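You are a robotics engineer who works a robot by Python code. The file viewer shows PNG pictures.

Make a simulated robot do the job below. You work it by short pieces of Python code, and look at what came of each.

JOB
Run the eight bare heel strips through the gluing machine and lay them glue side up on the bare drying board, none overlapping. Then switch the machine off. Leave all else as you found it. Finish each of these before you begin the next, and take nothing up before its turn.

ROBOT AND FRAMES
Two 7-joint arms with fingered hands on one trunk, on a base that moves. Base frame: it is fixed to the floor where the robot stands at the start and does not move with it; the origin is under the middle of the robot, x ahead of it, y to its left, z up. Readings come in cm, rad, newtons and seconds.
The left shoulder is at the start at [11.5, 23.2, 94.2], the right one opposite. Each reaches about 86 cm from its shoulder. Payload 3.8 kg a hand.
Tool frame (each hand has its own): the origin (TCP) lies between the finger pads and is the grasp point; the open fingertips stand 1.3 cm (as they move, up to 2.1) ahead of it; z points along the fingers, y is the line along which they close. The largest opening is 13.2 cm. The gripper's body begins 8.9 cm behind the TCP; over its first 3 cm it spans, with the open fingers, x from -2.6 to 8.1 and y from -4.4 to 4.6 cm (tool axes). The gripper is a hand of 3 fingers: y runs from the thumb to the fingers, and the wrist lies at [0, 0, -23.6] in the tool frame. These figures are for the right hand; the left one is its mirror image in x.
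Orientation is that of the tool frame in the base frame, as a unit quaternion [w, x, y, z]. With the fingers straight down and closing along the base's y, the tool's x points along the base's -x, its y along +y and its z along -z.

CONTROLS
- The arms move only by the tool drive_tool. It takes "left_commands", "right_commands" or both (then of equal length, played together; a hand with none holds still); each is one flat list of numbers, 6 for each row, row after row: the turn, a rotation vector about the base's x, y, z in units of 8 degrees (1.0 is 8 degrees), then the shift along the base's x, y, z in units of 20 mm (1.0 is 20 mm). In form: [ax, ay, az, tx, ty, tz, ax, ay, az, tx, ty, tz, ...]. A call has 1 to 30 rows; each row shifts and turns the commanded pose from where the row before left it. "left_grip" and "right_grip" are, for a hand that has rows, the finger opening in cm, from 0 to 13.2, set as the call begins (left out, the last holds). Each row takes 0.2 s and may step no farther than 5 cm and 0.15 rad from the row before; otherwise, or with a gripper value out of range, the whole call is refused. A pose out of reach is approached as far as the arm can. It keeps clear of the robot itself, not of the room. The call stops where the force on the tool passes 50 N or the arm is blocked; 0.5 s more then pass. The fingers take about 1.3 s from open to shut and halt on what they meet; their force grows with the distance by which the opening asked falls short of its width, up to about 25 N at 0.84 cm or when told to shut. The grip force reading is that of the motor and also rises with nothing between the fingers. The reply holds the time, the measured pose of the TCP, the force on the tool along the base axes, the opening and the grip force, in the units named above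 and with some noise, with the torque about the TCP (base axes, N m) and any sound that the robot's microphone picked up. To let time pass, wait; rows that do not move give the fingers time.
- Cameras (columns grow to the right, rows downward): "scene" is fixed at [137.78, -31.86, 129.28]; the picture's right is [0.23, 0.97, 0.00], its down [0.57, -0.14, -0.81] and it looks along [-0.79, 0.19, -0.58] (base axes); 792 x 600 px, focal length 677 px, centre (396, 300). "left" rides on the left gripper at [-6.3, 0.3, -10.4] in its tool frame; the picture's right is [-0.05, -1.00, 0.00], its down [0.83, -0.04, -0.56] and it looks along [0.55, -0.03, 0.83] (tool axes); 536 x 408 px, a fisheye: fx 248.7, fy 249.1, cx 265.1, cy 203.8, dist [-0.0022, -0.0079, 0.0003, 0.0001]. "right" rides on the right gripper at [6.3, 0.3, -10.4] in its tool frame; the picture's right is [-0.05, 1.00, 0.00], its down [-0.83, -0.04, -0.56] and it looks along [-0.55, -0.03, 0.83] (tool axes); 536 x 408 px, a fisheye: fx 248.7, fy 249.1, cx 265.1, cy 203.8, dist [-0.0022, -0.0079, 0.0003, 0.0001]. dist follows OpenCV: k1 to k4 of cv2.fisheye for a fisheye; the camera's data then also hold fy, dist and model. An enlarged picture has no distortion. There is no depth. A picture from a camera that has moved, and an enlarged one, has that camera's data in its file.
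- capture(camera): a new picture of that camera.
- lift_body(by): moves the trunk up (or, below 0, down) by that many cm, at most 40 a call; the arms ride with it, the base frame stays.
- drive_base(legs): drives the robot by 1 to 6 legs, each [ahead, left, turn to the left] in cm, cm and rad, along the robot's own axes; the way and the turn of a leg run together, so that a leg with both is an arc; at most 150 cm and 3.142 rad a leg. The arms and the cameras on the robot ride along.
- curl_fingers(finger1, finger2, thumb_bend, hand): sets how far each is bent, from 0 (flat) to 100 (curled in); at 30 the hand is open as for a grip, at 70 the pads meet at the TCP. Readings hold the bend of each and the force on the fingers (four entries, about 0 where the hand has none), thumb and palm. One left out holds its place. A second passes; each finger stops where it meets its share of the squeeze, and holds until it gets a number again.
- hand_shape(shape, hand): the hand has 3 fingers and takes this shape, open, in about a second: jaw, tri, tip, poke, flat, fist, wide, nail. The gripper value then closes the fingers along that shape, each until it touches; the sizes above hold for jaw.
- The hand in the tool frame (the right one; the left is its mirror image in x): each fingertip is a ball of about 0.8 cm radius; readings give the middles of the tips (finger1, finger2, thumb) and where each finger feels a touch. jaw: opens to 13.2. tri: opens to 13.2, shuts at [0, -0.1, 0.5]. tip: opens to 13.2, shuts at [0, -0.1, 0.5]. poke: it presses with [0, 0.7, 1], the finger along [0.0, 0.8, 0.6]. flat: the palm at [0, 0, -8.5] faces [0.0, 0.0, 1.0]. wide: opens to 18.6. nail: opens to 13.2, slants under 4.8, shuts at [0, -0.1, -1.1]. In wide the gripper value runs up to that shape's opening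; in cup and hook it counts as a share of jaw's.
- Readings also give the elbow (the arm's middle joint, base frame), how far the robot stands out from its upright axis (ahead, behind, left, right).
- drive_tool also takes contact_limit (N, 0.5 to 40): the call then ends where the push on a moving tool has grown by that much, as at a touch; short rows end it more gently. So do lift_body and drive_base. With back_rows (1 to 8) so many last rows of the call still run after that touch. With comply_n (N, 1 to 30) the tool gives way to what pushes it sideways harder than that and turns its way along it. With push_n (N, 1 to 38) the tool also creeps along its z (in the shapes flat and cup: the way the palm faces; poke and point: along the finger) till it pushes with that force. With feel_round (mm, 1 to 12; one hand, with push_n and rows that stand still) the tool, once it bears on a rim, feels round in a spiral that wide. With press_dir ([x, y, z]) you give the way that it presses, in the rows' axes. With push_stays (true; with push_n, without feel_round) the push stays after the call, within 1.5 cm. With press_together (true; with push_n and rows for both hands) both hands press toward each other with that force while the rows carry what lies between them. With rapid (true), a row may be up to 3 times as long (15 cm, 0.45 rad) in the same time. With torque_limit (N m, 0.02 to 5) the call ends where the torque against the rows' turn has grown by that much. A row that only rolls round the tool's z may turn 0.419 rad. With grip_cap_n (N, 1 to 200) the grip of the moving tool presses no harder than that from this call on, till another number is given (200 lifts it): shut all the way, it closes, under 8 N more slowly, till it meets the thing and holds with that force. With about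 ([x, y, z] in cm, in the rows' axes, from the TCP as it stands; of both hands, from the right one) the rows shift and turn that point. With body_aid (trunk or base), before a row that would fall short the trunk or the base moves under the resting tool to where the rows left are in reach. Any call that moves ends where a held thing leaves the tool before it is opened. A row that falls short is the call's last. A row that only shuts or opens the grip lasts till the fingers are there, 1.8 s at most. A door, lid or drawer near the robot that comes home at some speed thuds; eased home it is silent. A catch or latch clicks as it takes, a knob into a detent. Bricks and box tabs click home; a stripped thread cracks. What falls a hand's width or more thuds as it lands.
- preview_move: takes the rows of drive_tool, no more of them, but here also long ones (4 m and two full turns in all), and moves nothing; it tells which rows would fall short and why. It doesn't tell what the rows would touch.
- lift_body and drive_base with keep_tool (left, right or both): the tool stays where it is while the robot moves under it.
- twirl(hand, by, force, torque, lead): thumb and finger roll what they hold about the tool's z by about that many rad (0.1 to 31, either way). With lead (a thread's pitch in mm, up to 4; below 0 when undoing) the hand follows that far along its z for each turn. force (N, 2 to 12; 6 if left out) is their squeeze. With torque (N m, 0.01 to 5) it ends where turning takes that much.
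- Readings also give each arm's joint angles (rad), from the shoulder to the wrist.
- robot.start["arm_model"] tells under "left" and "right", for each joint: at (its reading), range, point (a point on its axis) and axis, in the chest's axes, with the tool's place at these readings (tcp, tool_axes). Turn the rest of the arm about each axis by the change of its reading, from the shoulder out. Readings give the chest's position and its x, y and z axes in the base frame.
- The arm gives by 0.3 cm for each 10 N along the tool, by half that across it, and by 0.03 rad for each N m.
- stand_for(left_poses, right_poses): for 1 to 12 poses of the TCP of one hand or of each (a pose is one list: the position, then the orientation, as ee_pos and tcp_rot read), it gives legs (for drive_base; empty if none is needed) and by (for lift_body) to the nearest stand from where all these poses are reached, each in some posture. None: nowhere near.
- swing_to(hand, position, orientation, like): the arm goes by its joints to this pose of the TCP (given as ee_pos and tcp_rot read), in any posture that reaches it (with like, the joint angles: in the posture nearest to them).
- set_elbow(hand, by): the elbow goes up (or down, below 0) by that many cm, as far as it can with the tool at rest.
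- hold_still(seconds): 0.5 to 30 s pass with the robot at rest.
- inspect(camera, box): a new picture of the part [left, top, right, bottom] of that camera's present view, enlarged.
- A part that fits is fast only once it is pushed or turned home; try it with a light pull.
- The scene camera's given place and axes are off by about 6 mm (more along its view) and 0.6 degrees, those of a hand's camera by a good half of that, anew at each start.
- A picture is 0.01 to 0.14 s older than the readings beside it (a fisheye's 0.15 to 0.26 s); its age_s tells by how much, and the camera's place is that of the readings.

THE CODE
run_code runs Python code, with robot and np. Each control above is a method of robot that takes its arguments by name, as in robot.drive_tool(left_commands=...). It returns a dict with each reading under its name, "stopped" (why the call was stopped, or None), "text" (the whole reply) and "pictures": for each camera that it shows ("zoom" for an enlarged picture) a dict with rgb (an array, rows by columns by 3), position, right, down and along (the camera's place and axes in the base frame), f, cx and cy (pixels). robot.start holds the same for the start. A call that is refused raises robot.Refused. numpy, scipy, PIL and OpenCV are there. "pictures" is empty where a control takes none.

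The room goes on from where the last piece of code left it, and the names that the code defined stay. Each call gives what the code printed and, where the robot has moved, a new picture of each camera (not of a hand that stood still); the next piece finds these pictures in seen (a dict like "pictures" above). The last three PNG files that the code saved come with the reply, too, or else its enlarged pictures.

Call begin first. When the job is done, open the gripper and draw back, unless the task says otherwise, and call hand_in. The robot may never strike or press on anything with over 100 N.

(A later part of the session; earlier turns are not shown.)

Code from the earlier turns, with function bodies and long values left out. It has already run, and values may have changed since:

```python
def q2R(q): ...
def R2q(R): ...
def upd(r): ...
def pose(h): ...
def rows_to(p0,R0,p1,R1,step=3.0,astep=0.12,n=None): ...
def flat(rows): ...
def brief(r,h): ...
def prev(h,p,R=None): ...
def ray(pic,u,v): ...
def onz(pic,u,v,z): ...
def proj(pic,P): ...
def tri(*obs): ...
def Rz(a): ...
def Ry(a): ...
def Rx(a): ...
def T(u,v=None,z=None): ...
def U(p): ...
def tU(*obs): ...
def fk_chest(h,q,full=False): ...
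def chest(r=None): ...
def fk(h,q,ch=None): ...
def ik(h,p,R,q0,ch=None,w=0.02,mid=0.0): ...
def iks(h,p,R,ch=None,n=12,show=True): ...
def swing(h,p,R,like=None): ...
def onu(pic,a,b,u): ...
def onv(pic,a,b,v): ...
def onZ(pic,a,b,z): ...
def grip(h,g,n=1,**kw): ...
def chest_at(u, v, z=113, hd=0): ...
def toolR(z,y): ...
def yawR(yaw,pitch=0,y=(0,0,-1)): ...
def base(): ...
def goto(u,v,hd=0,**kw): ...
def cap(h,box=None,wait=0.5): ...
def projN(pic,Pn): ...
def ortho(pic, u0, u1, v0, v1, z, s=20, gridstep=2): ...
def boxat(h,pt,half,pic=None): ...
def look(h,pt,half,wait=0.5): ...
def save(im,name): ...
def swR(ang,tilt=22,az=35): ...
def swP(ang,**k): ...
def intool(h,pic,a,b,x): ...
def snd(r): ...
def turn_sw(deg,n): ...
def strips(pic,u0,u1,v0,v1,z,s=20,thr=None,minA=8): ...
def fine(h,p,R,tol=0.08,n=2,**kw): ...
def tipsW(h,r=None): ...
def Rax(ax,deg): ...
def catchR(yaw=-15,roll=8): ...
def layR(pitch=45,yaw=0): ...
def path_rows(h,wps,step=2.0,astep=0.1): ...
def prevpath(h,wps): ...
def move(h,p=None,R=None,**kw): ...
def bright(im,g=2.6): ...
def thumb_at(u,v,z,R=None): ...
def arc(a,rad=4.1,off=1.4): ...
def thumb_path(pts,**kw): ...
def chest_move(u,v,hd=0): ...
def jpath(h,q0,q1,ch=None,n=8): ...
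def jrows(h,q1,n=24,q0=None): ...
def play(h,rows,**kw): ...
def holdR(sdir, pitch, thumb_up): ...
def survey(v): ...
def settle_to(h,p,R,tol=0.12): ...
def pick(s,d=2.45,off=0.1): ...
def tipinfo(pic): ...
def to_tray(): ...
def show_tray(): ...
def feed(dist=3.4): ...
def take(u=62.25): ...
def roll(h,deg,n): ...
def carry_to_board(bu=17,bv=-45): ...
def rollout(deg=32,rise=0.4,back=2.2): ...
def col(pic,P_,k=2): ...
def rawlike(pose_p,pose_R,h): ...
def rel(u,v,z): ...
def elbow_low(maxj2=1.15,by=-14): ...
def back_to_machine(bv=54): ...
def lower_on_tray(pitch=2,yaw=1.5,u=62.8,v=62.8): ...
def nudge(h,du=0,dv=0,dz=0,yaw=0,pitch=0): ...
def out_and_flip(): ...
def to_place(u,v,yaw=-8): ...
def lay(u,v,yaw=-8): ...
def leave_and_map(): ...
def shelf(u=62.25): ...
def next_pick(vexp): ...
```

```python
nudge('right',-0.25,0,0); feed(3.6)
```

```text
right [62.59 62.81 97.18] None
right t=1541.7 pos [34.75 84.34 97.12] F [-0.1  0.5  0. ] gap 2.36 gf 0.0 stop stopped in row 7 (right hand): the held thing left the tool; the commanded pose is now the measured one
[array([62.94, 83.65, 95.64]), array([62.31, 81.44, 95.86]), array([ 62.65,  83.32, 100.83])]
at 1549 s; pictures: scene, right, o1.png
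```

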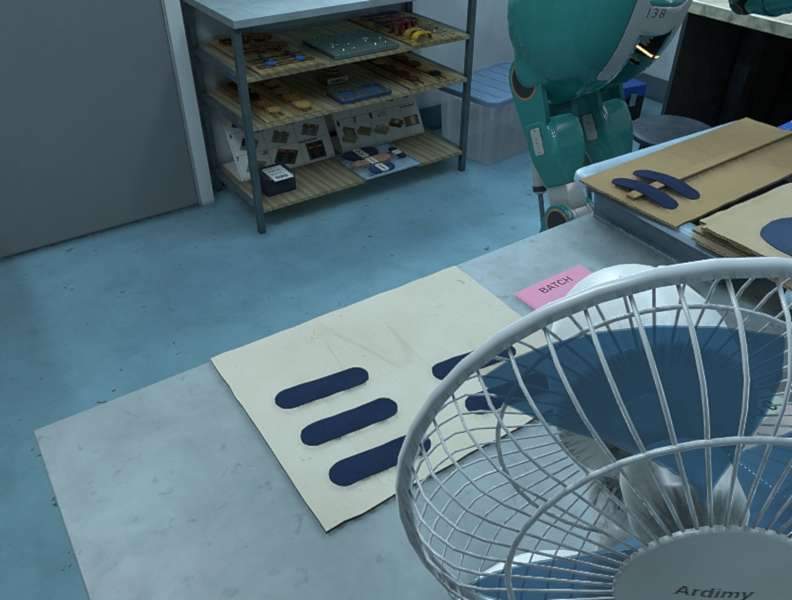

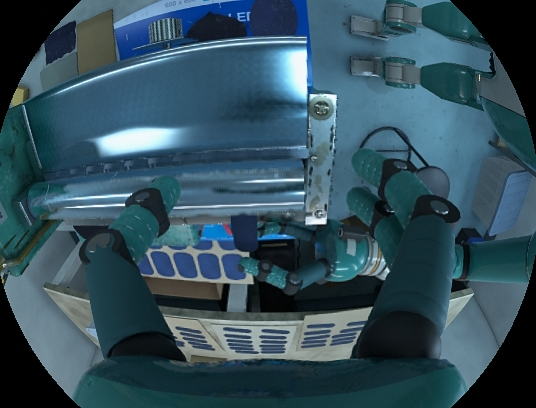

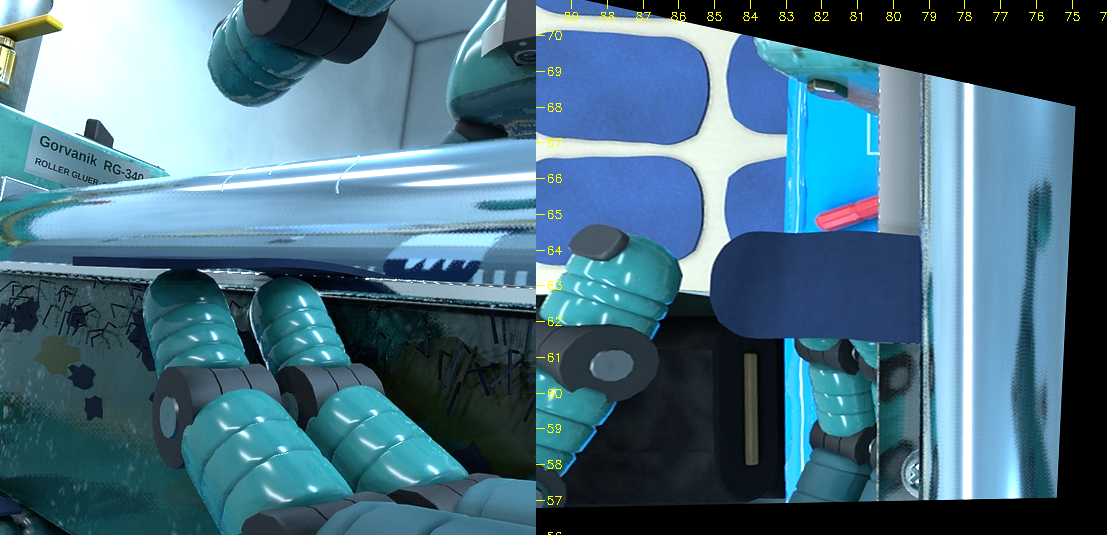

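```python
take(62.15)
```

```text
[[-1.22, 0.87, 0.6], [1.18, 0.9, 0.48], [-0.02, -0.44, 0.12]]
at 1560 s; pictures: scene, left, o1.png
```

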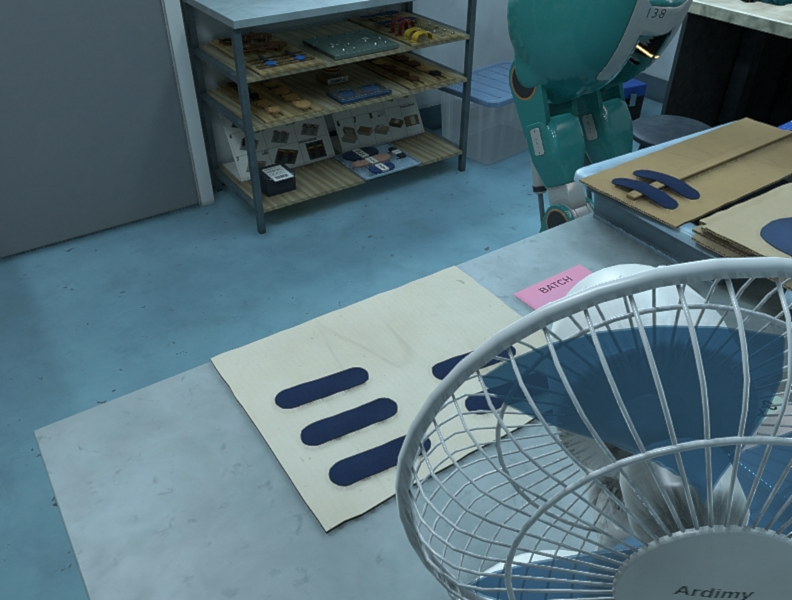

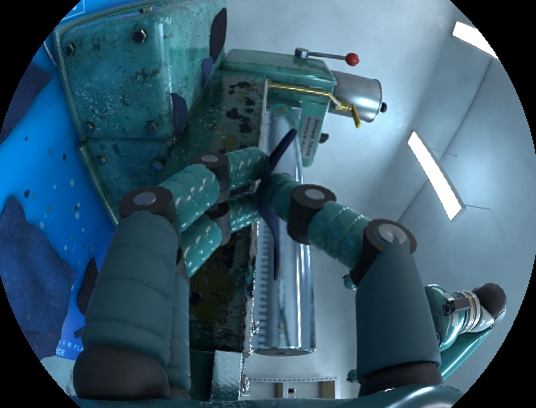

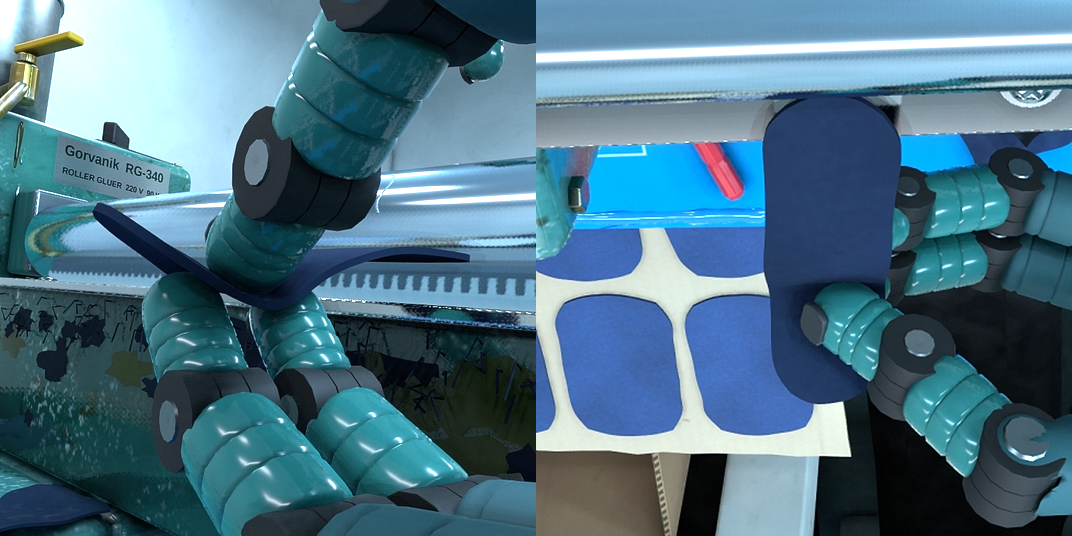

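```python
out_and_flip(); to_place(65.6,-39.8,yaw=-12)
```

```text
left t=1573.6 pos [ 26.82 108.71 105.83] F [-0.1  0.1 -0.5] gap 0.23 gf 0.0 stop None
   U [ 64.    91.88 105.83] j [ 0.45  0.47  0.6   2.19  1.   -0.96 -0.29] elb [21.03 93.89 84.35]
base [  7.79 -34.05  -0.49] None L [ 66.29  -5.66 112.9 ] R [ 53.27 -52.98 112.11]
[39.09  0.28 94.61] [1.14, 0.609, -0.956, 2.119, 0.063, -1.47, 1.155]
left t=1595.4 pos [ 74.76 -11.75  84.08] F [0.1 0.3 0.3] gap 0.23 gf 0.1 stop None
   err [-0.03  0.03  0.08] ang 0.005 j [ 1.26  0.41 -0.91  1.73  0.37 -1.52  1.05]
elbow [41.83 -6.73 95.47] [[-1.22, 0.87, 0.6], [1.18, 0.9, 0.48], [-0.03, -0.29, 0.08]]
at 1596 s; pictures: scene, right, left
```

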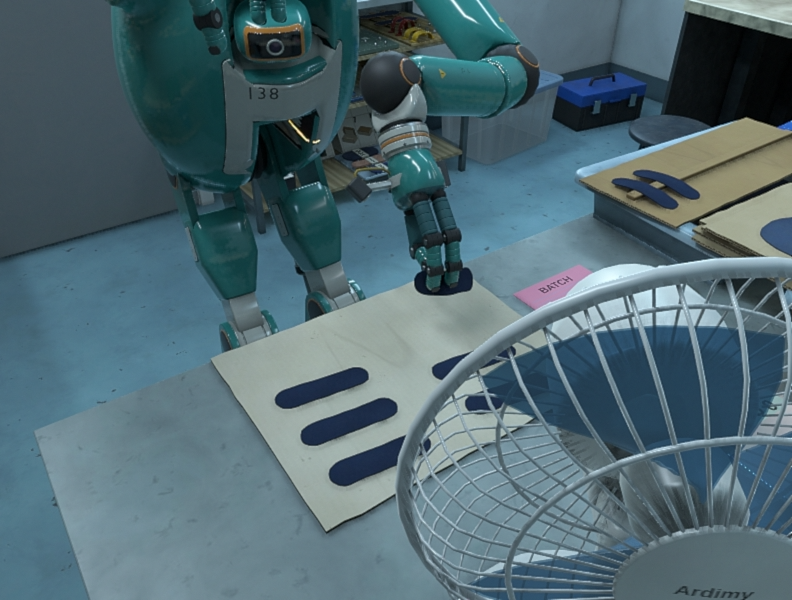

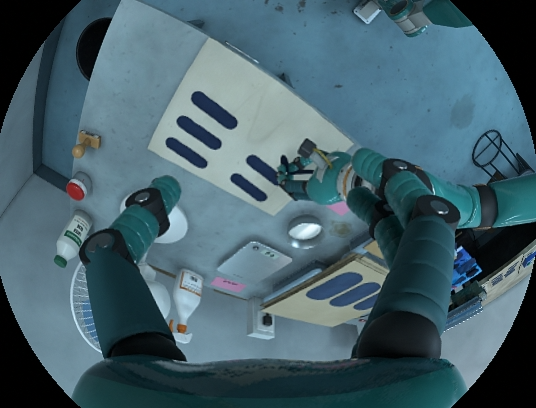

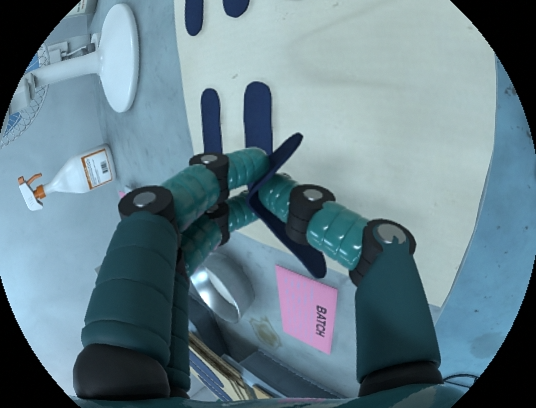

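```python
lay(65.6,-39.8,yaw=-12)
```

```text
[ 65.55 -39.82  78.24] None
None [array([ 69.46, -41.78,  78.59]), array([ 69.97, -39.42,  78.64]), array([ 65.12, -39.57,  77.92])]
left t=1612.4 pos [ 73.66 -13.85  78.8 ] F [0.2 0.2 0.7] gap 3.43 gf 0.0 stop None
at 1614 s; pictures: scene, left, o1.png
```

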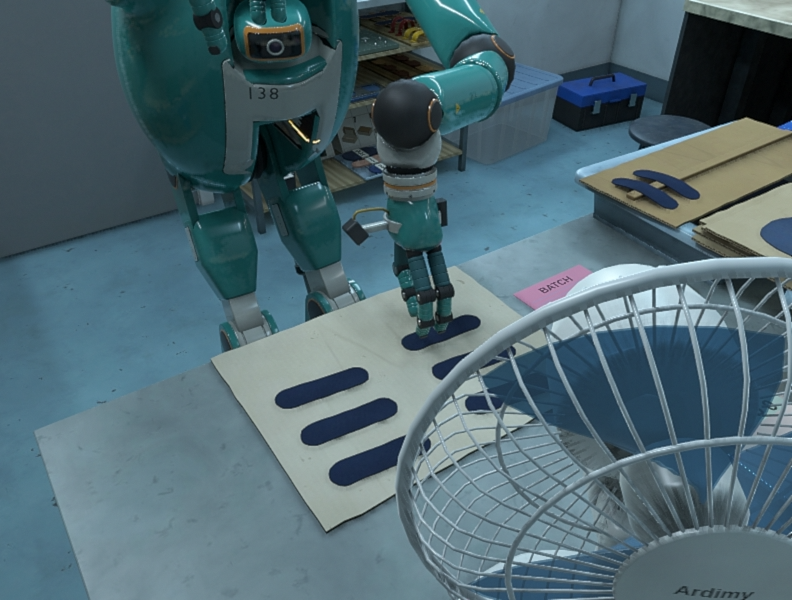

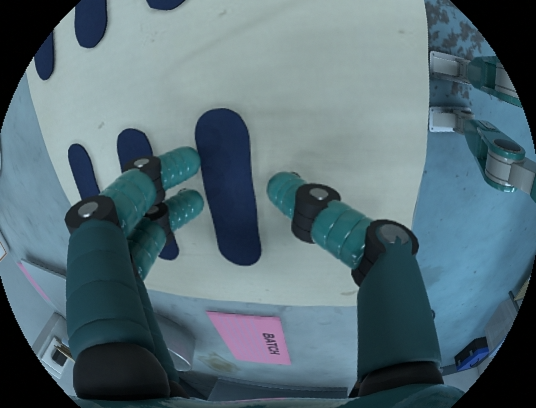

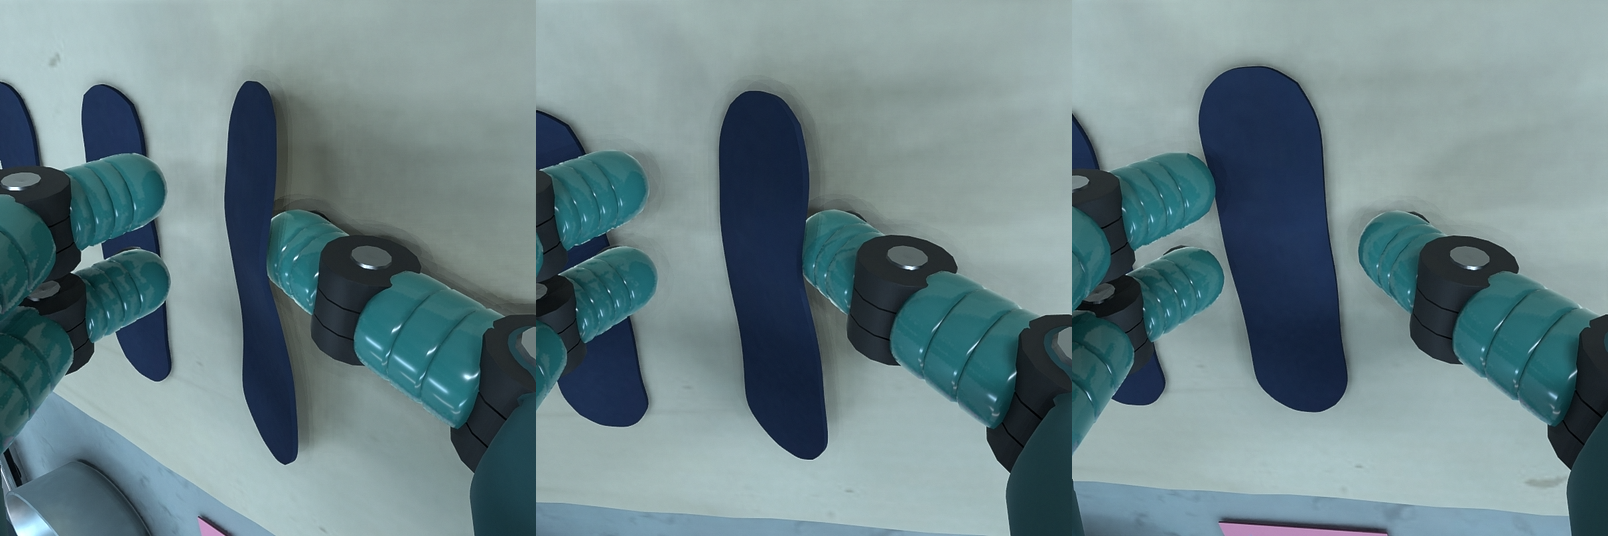

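```python
leave_and_map(); back_to_machine(); next_pick(5)
```

```text
strip c [ 66.72 -37.67] ang 85.1 L 10.6 W 2.60 A 26.6 [ 66.27 -42.93] [ 67.17 -32.38]
  strip c [ 73.04 -37.76] ang 82.1 L 10.5 W 2.60 A 26.4 [ 72.32 -42.98] [ 73.76 -32.55]
  strip c [ 79.37 -38.02] ang 80.4 L 10.6 W 2.54 A 25.8 [ 78.49 -43.22] [ 80.26 -32.81]
  strip c [ 67.03 -54.46] ang 82.3 L 10.6 W 2.64 A 26.9 [ 66.33 -59.69] [ 67.73 -49.21]
  strip c [ 73.06 -54.6 ] ang 83.6 L 10.6 W 2.62 A 26.7 [ 72.47 -59.86] [ 73.64 -49.34]
  strip c [ 79.03 -54.73] ang 82.8 L 10.5 W 2.61 A 26.4 [ 78.37 -59.95] [ 79.69 -49.51]
left t=1624.6 pos [ 61.99  10.88 102.04] F [ 0.5 -0.1 -0.2] gap 3.43 gf 0.1 stop None
   err [-0.01 -0.03  0.04] ang 0.009 j [ 0.64  1.22 -0.22  2.44  0.45 -1.07  0.96]
elbow [25.42  8.48 88.65] [0.597, 0.677, 0.07, 2.436, 0.49, -1.333, 0.415]
left t=1628.4 pos [ 58.98  21.48 113.17] F [0.2 0.  0.4] gap 3.43 gf 0.0 stop None
   err [-0.01 -0.06  0.17] ang 0.008 j [ 0.48  0.78  0.47  2.32  0.81 -0.95  0.2 ]
base [11.16 54.35  0.2 ] None L [ 65.57  87.68 113.02] R [ 53.84  34.64 112.  ]
left t=1643.3 pos [ 26.62 108.78 108.12] F [-0.3 -0.4 -0.5] gap 3.43 gf 0.1 stop None
   U [ 63.84  92.02 108.12] j [-0.16  1.41  0.42  2.23 -0.09 -0.29 -1.64] elb [ 14.2  110.41 108.45]
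left t=1645.3 pos [ 26.67 104.44  96.48] F [-1.2 -0.7  0.6] gap 3.43 gf 0.0 stop None
   err [ 0.04 -0.04 -0.02] ang 0.006 j [-0.01  1.02  0.09  2.22 -0.29 -0.26 -1.74]
[[-1.18, 0.87, 0.51], [1.16, 0.83, 0.44], [0.01, -4.18, 0.46]] [ 12.19 106.49  96.02]
  strip c [64.78  4.52] ang 1.5 L 10.6 W 2.87 A 29.4 [59.48  4.39] [70.09  4.66]
  strip c [64.83 -0.36] ang 0.5 L 10.6 W 2.91 A 29.5 [59.52 -0.41] [70.08 -0.32]
hover [61.66  4.7  84.96] want [61.78  4.55] gap 4.06
down [61.75  4.54 83.54] [0.9, 1.4, 0.0, 0.1, 0.0, 0.0]
shut [61.87  4.56 83.63] 2.56
right t=1667.9 pos [56.14 26.53 88.67] F [-0.1 -0.3  0. ] gap 2.24 gf 0.8 stop None
at 1670 s; pictures: scene, right, left, o3.png, o1.png
```

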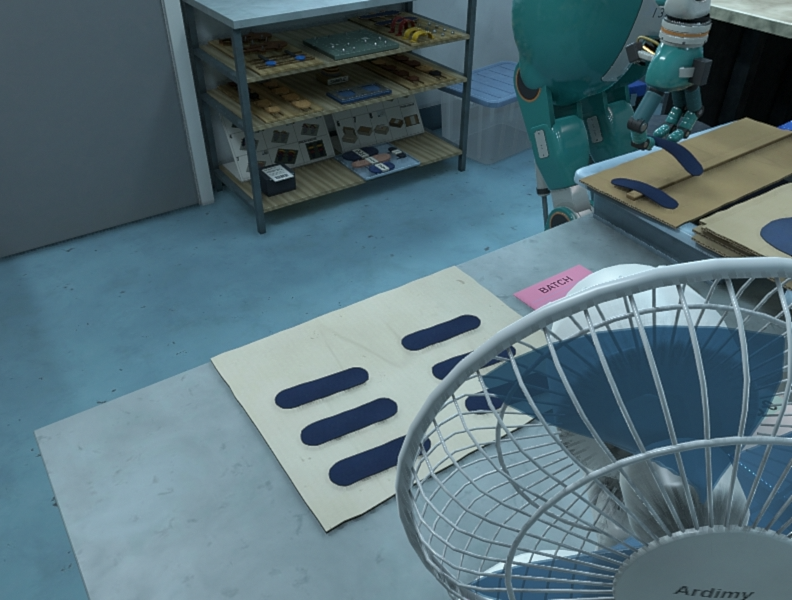

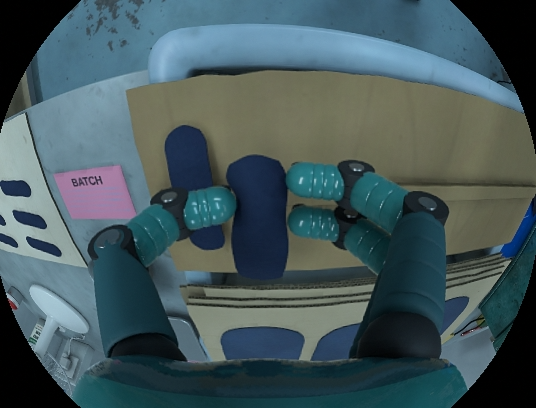

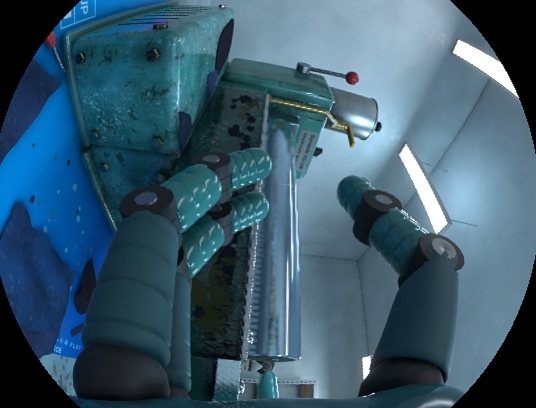

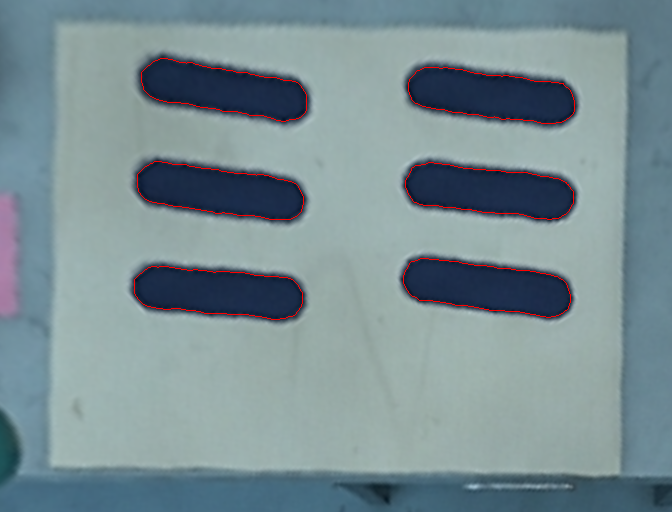

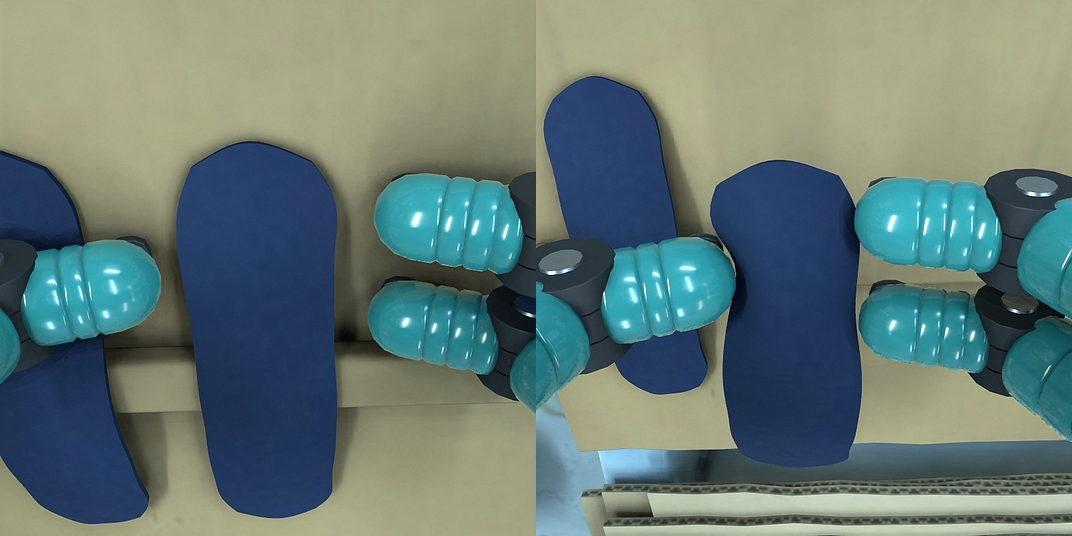

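```python
to_tray(); shelf(); lower_on_tray(pitch=1.5,yaw=2.0,u=62.8)
```

```text
shelf [array([62.88, 83.79, 95.38]), array([62.37, 81.59, 95.78]), array([ 62.76,  83.44, 100.51])] None [0.086, 0.972, -0.066, 2.293, -0.34, -0.408, -1.782]
None
R at [62.65 62.73 97.01]
[array([62.89, 83.78, 95.4 ]), array([62.38, 81.58, 95.79]), array([ 62.75,  83.41, 100.52])]
at 1694 s; pictures: scene, right, left, o1.png
```

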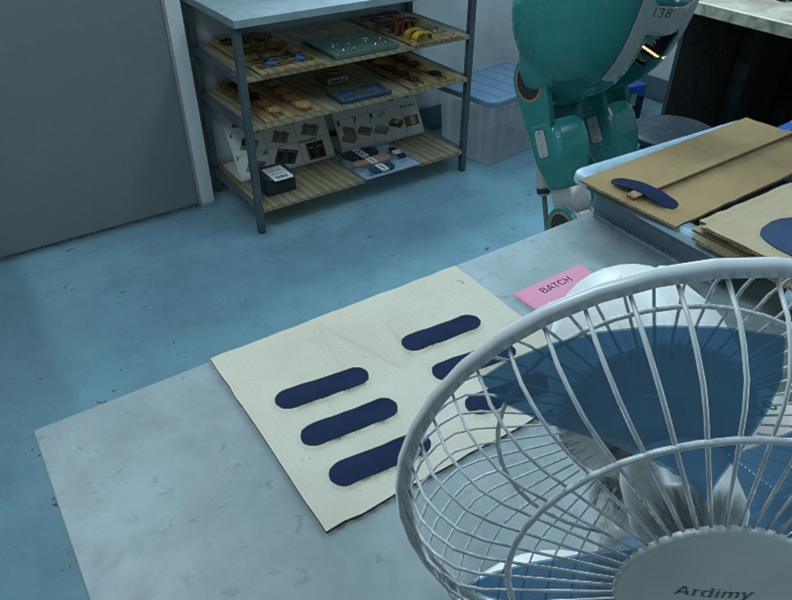

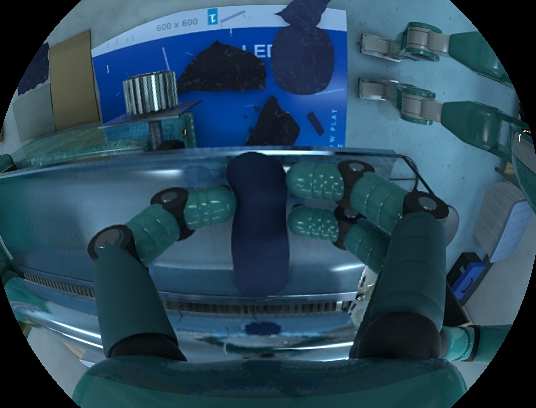

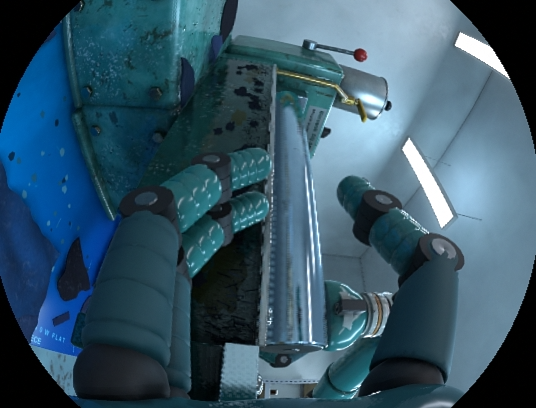

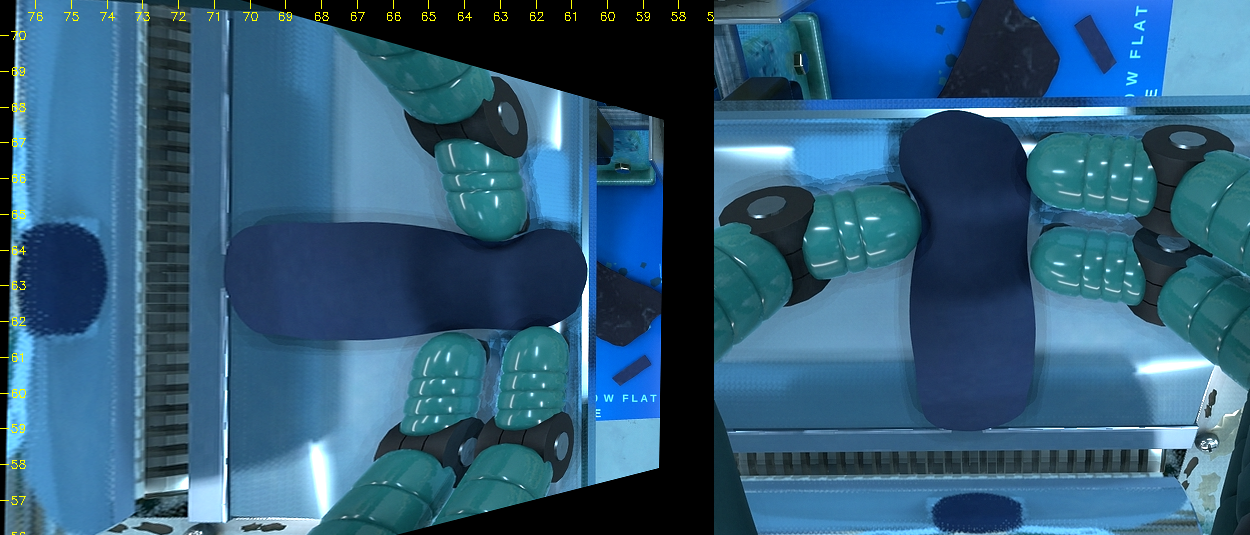

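```python
feed(3.9)
```

```text
right t=1698.0 pos [34.8  84.6  96.94] F [-1.   0.5  0.7] gap 2.28 gf 0.0 stop stopped in row 7 (right hand): the held thing left the tool; the commanded pose is now the measured one
[array([62.89, 83.78, 95.41]), array([62.38, 81.58, 95.8 ]), array([ 62.75,  83.41, 100.53])]
at 1705 s; pictures: scene, right, o1.png
```

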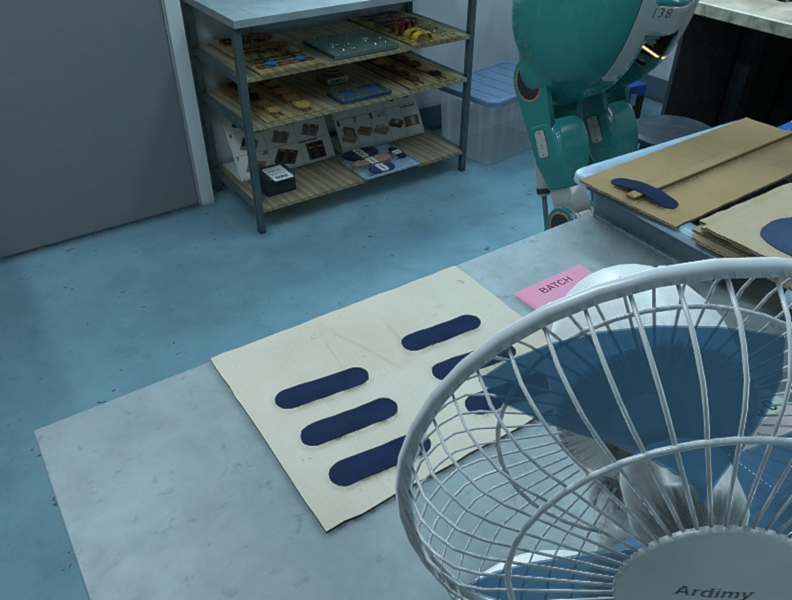

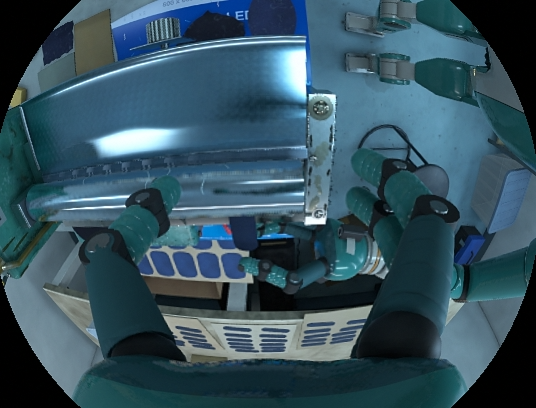

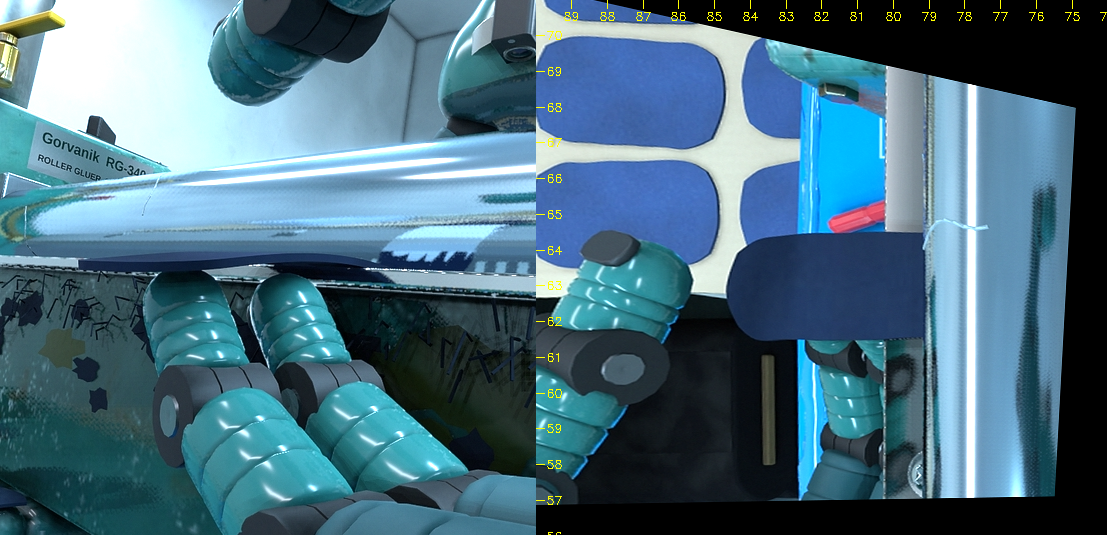

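```python
take(62.15)
```

```text
[[-1.17, 0.93, 0.54], [1.21, 0.77, 0.55], [-0.09, -0.41, 0.26]]
at 1716 s; pictures: scene, left, o1.png
```

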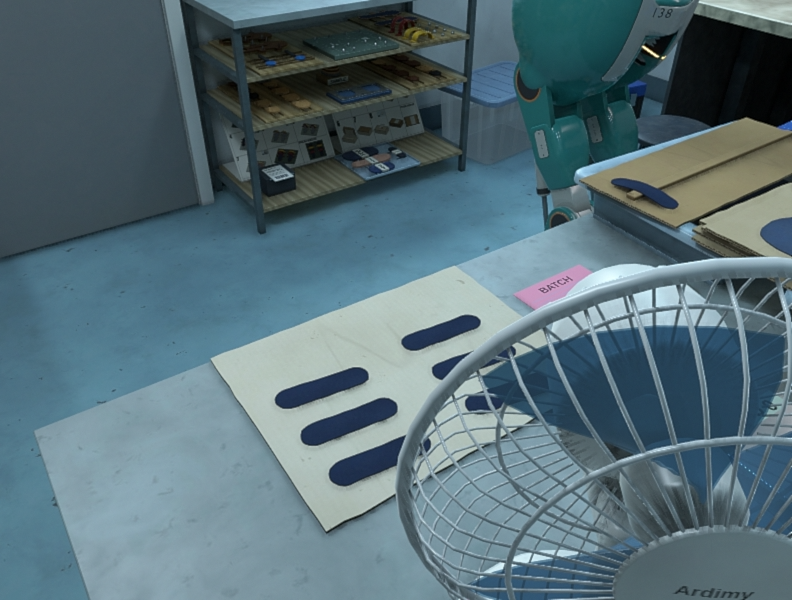

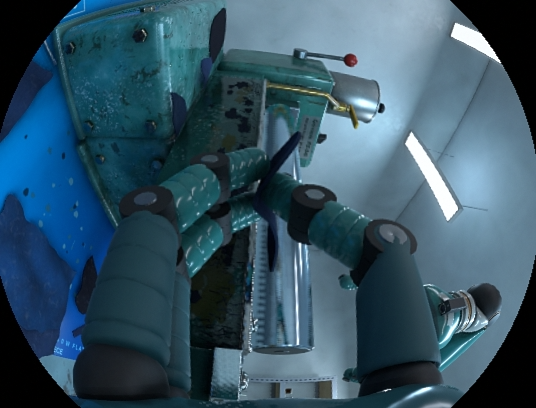

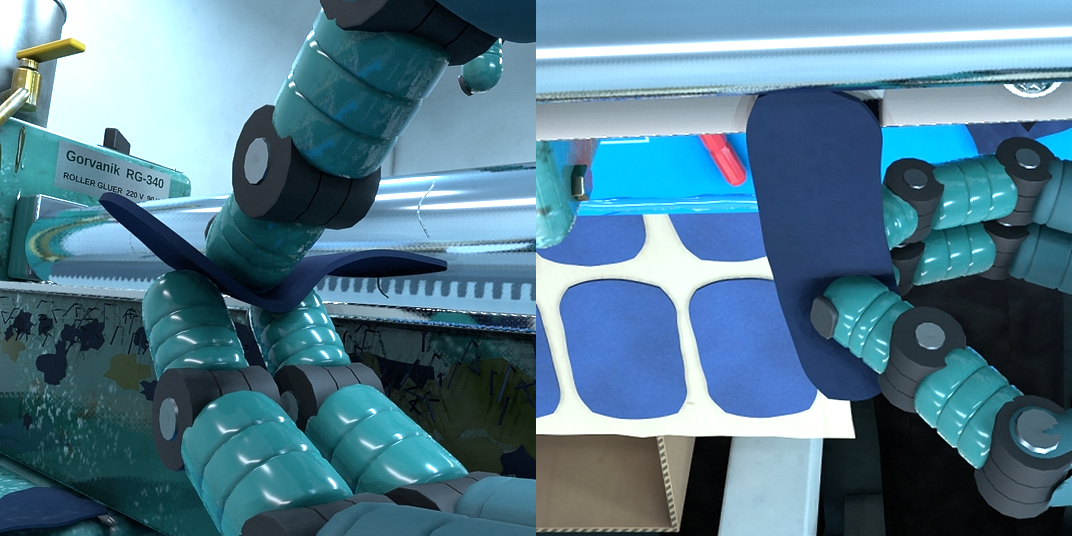

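```python
out_and_flip(); to_place(59.6,-56.5,yaw=-12)
```

```text
left t=1730.3 pos [ 26.8  108.96 105.86] F [-0.1  0.5  0.2] gap 0.24 gf 0.1 stop None
   U [ 64.07  92.12 105.86] j [ 0.21  0.75  0.5   2.21  1.03 -0.65 -0.08] elb [ 16.26 101.01  89.41]
base [  1.   -48.63  -1.29] None L [ 57.78 -20.39 113.16] R [ 45.8  -67.65 112.05]
[ 33.03 -14.21  95.53] [1.138, 0.628, -0.991, 2.11, 0.059, -1.457, 1.208]
base [  3.34 -49.43  -0.09] None L [ 57.96 -47.76  90.19] R [ 48.38 -67.09 112.  ]
left t=1755.5 pos [ 75.18 -29.44  84.21] F [-0.1 -0.4 -0.1] gap 0.24 gf 0.0 stop None
   err [0.01 0.08 0.21] ang 0.005 j [ 1.27  0.37 -0.95  1.71  0.36 -1.52  1.1 ]
elbow [ 36.74 -23.16  96.15] [[-1.17, 0.93, 0.54], [1.18, 0.95, 0.64], [-0.04, -0.43, 0.03]]
at 1756 s; pictures: scene, right, left
```

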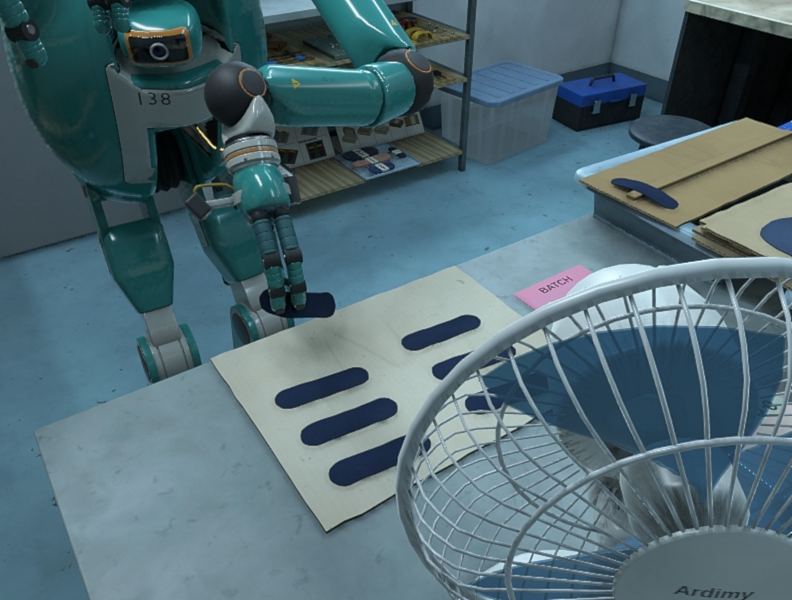

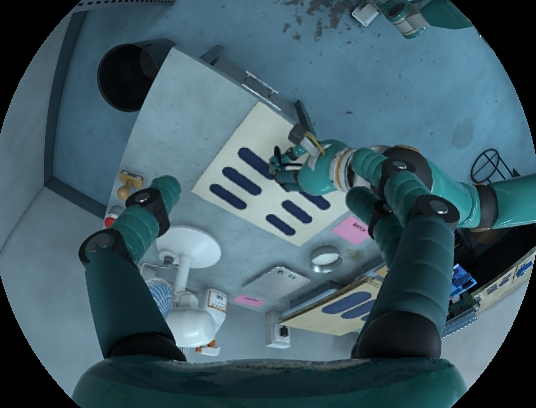

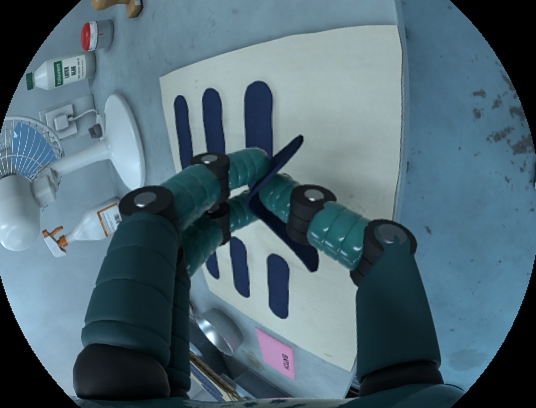

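```python
lay(59.6,-56.5,yaw=-12)
```

```text
[ 59.59 -56.48  77.96] None
None [array([ 63.72, -58.71,  78.64]), array([ 64.18, -56.29,  78.62]), array([ 59.24, -56.42,  77.84])]
left t=1772.5 pos [ 74.35 -31.5   78.74] F [0.1 0.5 0.2] gap 3.43 gf 0.1 stop None
at 1774 s; pictures: scene, left, o1.png
```

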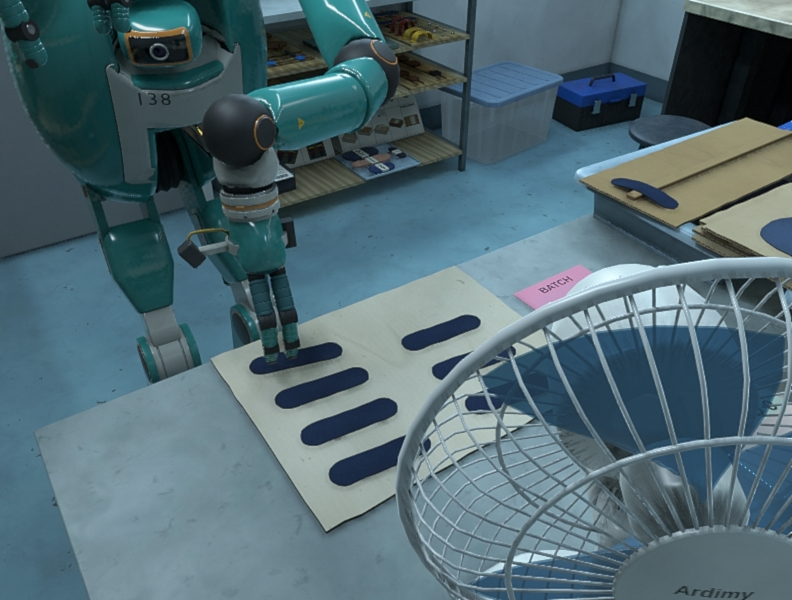

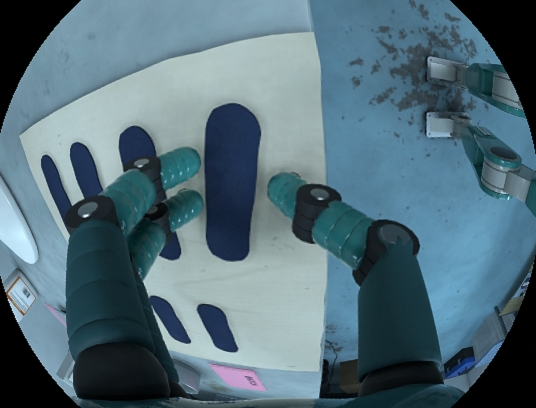

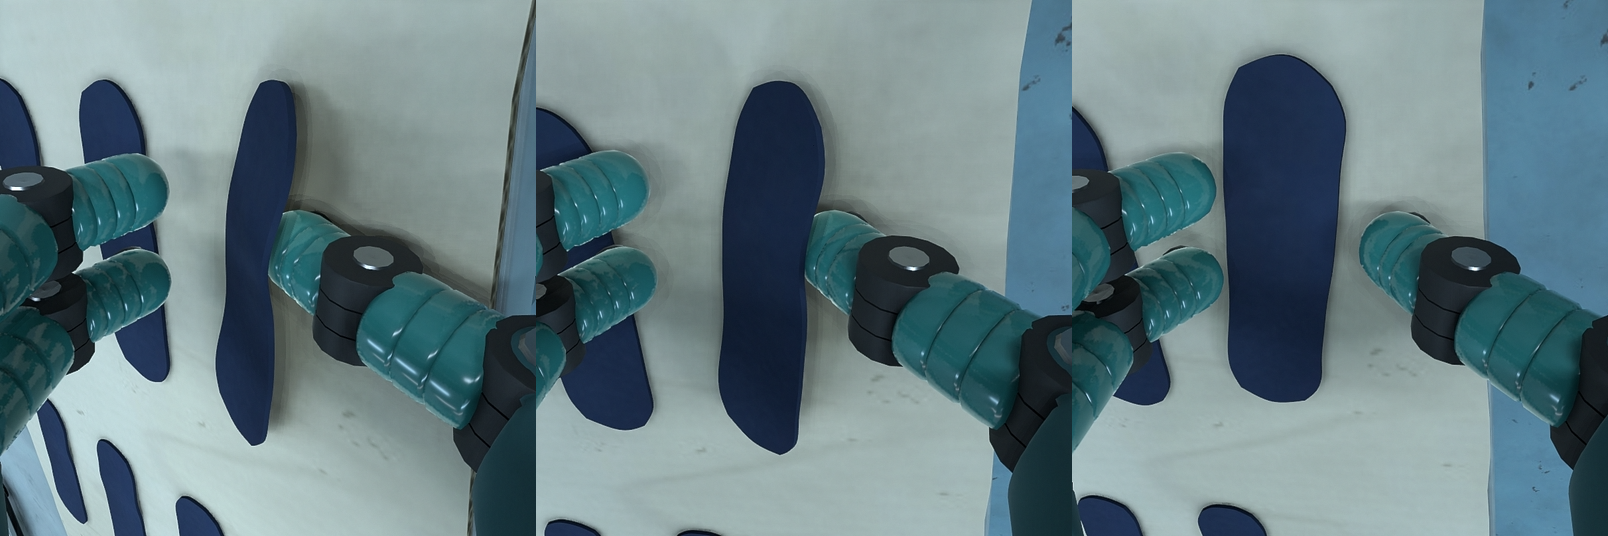

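```python
leave_and_map(); back_to_machine(); next_pick(0)
```

```text
strip c [ 66.86 -37.7 ] ang 84.9 L 10.6 W 2.55 A 25.9 [ 66.38 -42.97] [ 67.33 -32.46]
  strip c [ 73.19 -37.77] ang 82.0 L 10.5 W 2.53 A 25.3 [ 72.46 -42.99] [ 73.92 -32.62]
  strip c [ 79.54 -38.02] ang 80.3 L 10.5 W 2.48 A 25.0 [ 78.66 -43.2 ] [ 80.42 -32.89]
  strip c [ 67.15 -54.52] ang 82.3 L 10.6 W 2.59 A 26.4 [ 66.44 -59.8 ] [ 67.84 -49.34]
  strip c [ 61.12 -54.6 ] ang 74.2 L 10.6 W 2.59 A 26.6 [ 59.68 -59.71] [ 62.57 -49.47]
  strip c [ 73.17 -54.71] ang 83.7 L 10.5 W 2.55 A 26.0 [ 72.6  -59.94] [ 73.75 -49.46]
  strip c [ 79.17 -54.8 ] ang 82.8 L 10.5 W 2.55 A 25.5 [ 78.52 -59.95] [ 79.83 -49.58]
left t=1785.1 pos [ 63.31  -5.06 101.89] F [0.  0.7 0. ] gap 3.43 gf 0.0 stop None
   err [-0.06 -0.01 -0.11] ang 0.005 j [ 0.65  1.14 -0.24  2.42  0.43 -1.09  0.91]
left t=1787.4 pos [ 60.43   5.5  112.92] F [0.6 0.6 0. ] gap 3.43 gf 0.1 stop None
   err [ 0.06 -0.07 -0.08] ang 0.002 j [ 0.27  1.26  0.27  2.28  0.49 -0.56  0.87]
elbow [18.22 -4.79 89.33] [0.52, 0.686, 0.452, 2.297, 0.81, -0.983, 0.117]
base [11.73 52.47 -0.77] None L [ 66.96  84.58 112.97] R [ 54.38  31.81 112.  ]
left t=1805.1 pos [ 26.79 108.72 108.06] F [0.5 0.3 0.3] gap 3.43 gf 0.1 stop None
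   U [ 63.97  91.9  108.06] j [-0.19  1.32  0.46  2.18  0.17 -0.18 -1.94] elb [ 12.73 108.26 106.62]
left t=1807.2 pos [ 26.58 104.48  96.52] F [-1.   0.2 -0.1] gap 3.43 gf 0.0 stop None
   err [-0.05 -0.    0.02] ang 0.007 j [-0.07  0.96  0.16  2.18 -0.04 -0.16 -2.01]
[[-1.21, 1.05, 0.59], [1.19, 0.97, 0.63], [-0.06, -4.17, 0.39]] [ 11.27 103.44  95.47]
  strip c [64.78 -0.38] ang 2.1 L 10.5 W 2.87 A 29.2 [59.48 -0.57] [70.02 -0.19]
hover [61.96 -0.28 84.89] want [61.77 -0.39] gap 4.08
down [61.73 -0.37 83.64] [2.2, 0.1, 0.1, 0.0, 0.0, 0.0]
shut [61.89 -0.35 83.59] 2.37
right t=1830.1 pos [57.98 21.89 88.63] F [-0.7 -0.2  0.6] gap 2.21 gf 0.2 stop None
at 1832 s; pictures: scene, right, left, o3.png, o1.png
```

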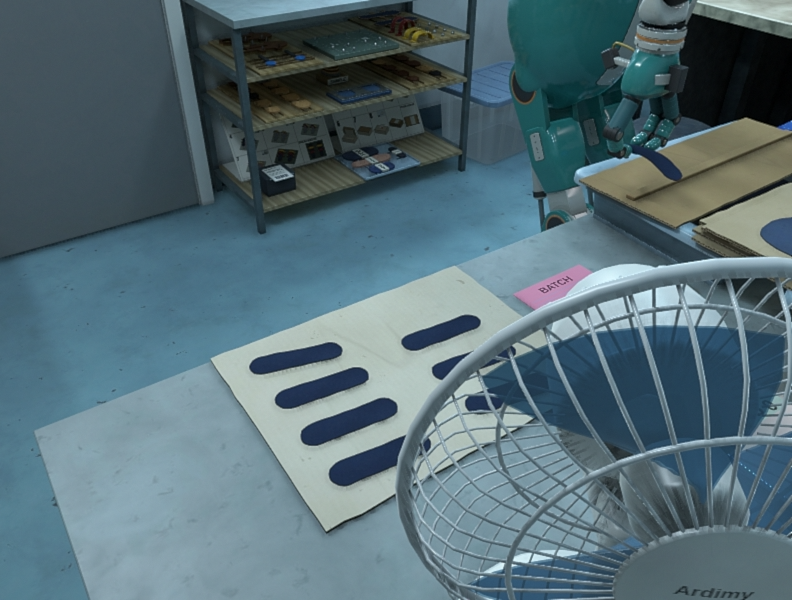

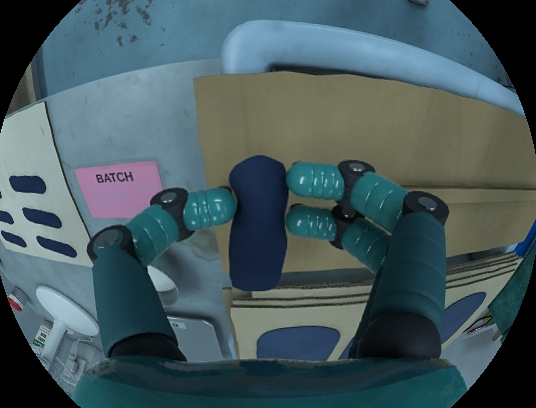

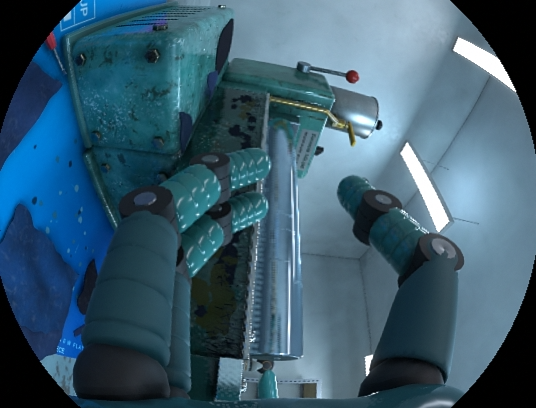

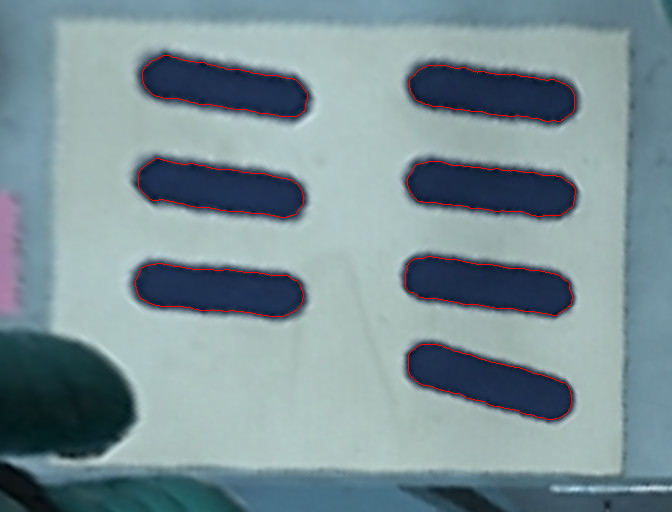

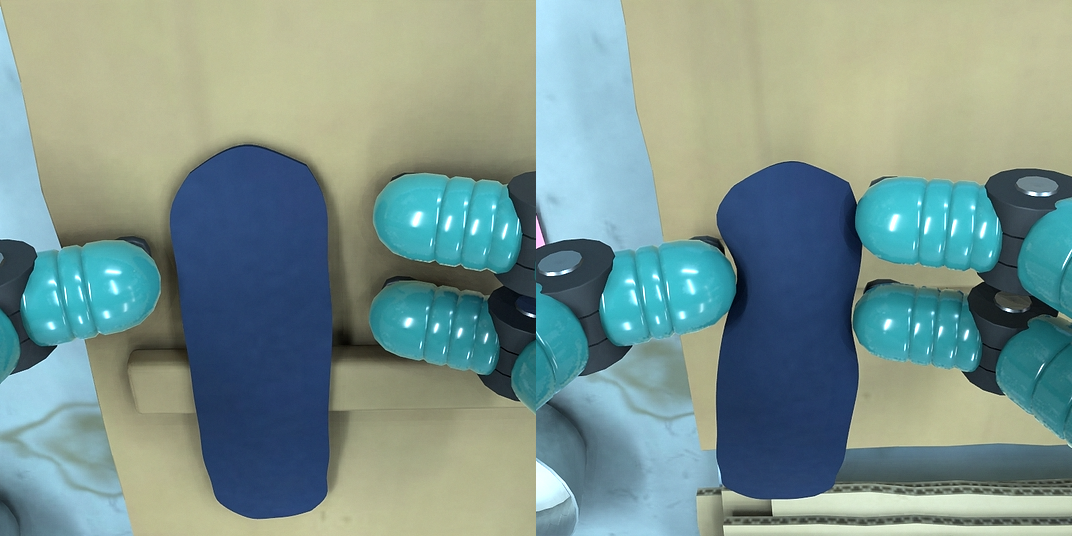

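```python
to_tray(); shelf(); lower_on_tray(pitch=2.0,yaw=3.0,u=62.8)
```

```text
shelf [array([63.25, 83.71, 95.52]), array([62.63, 81.48, 95.82]), array([ 62.96,  83.39, 100.58])] None [0.021, 0.908, 0.07, 2.299, -0.094, -0.337, -2.047]
None
R at [62.84 62.78 97.12]
[array([63.24, 83.69, 95.52]), array([62.62, 81.46, 95.82]), array([ 62.95,  83.37, 100.58])]
at 1857 s; pictures: scene, right, left, o1.png
```

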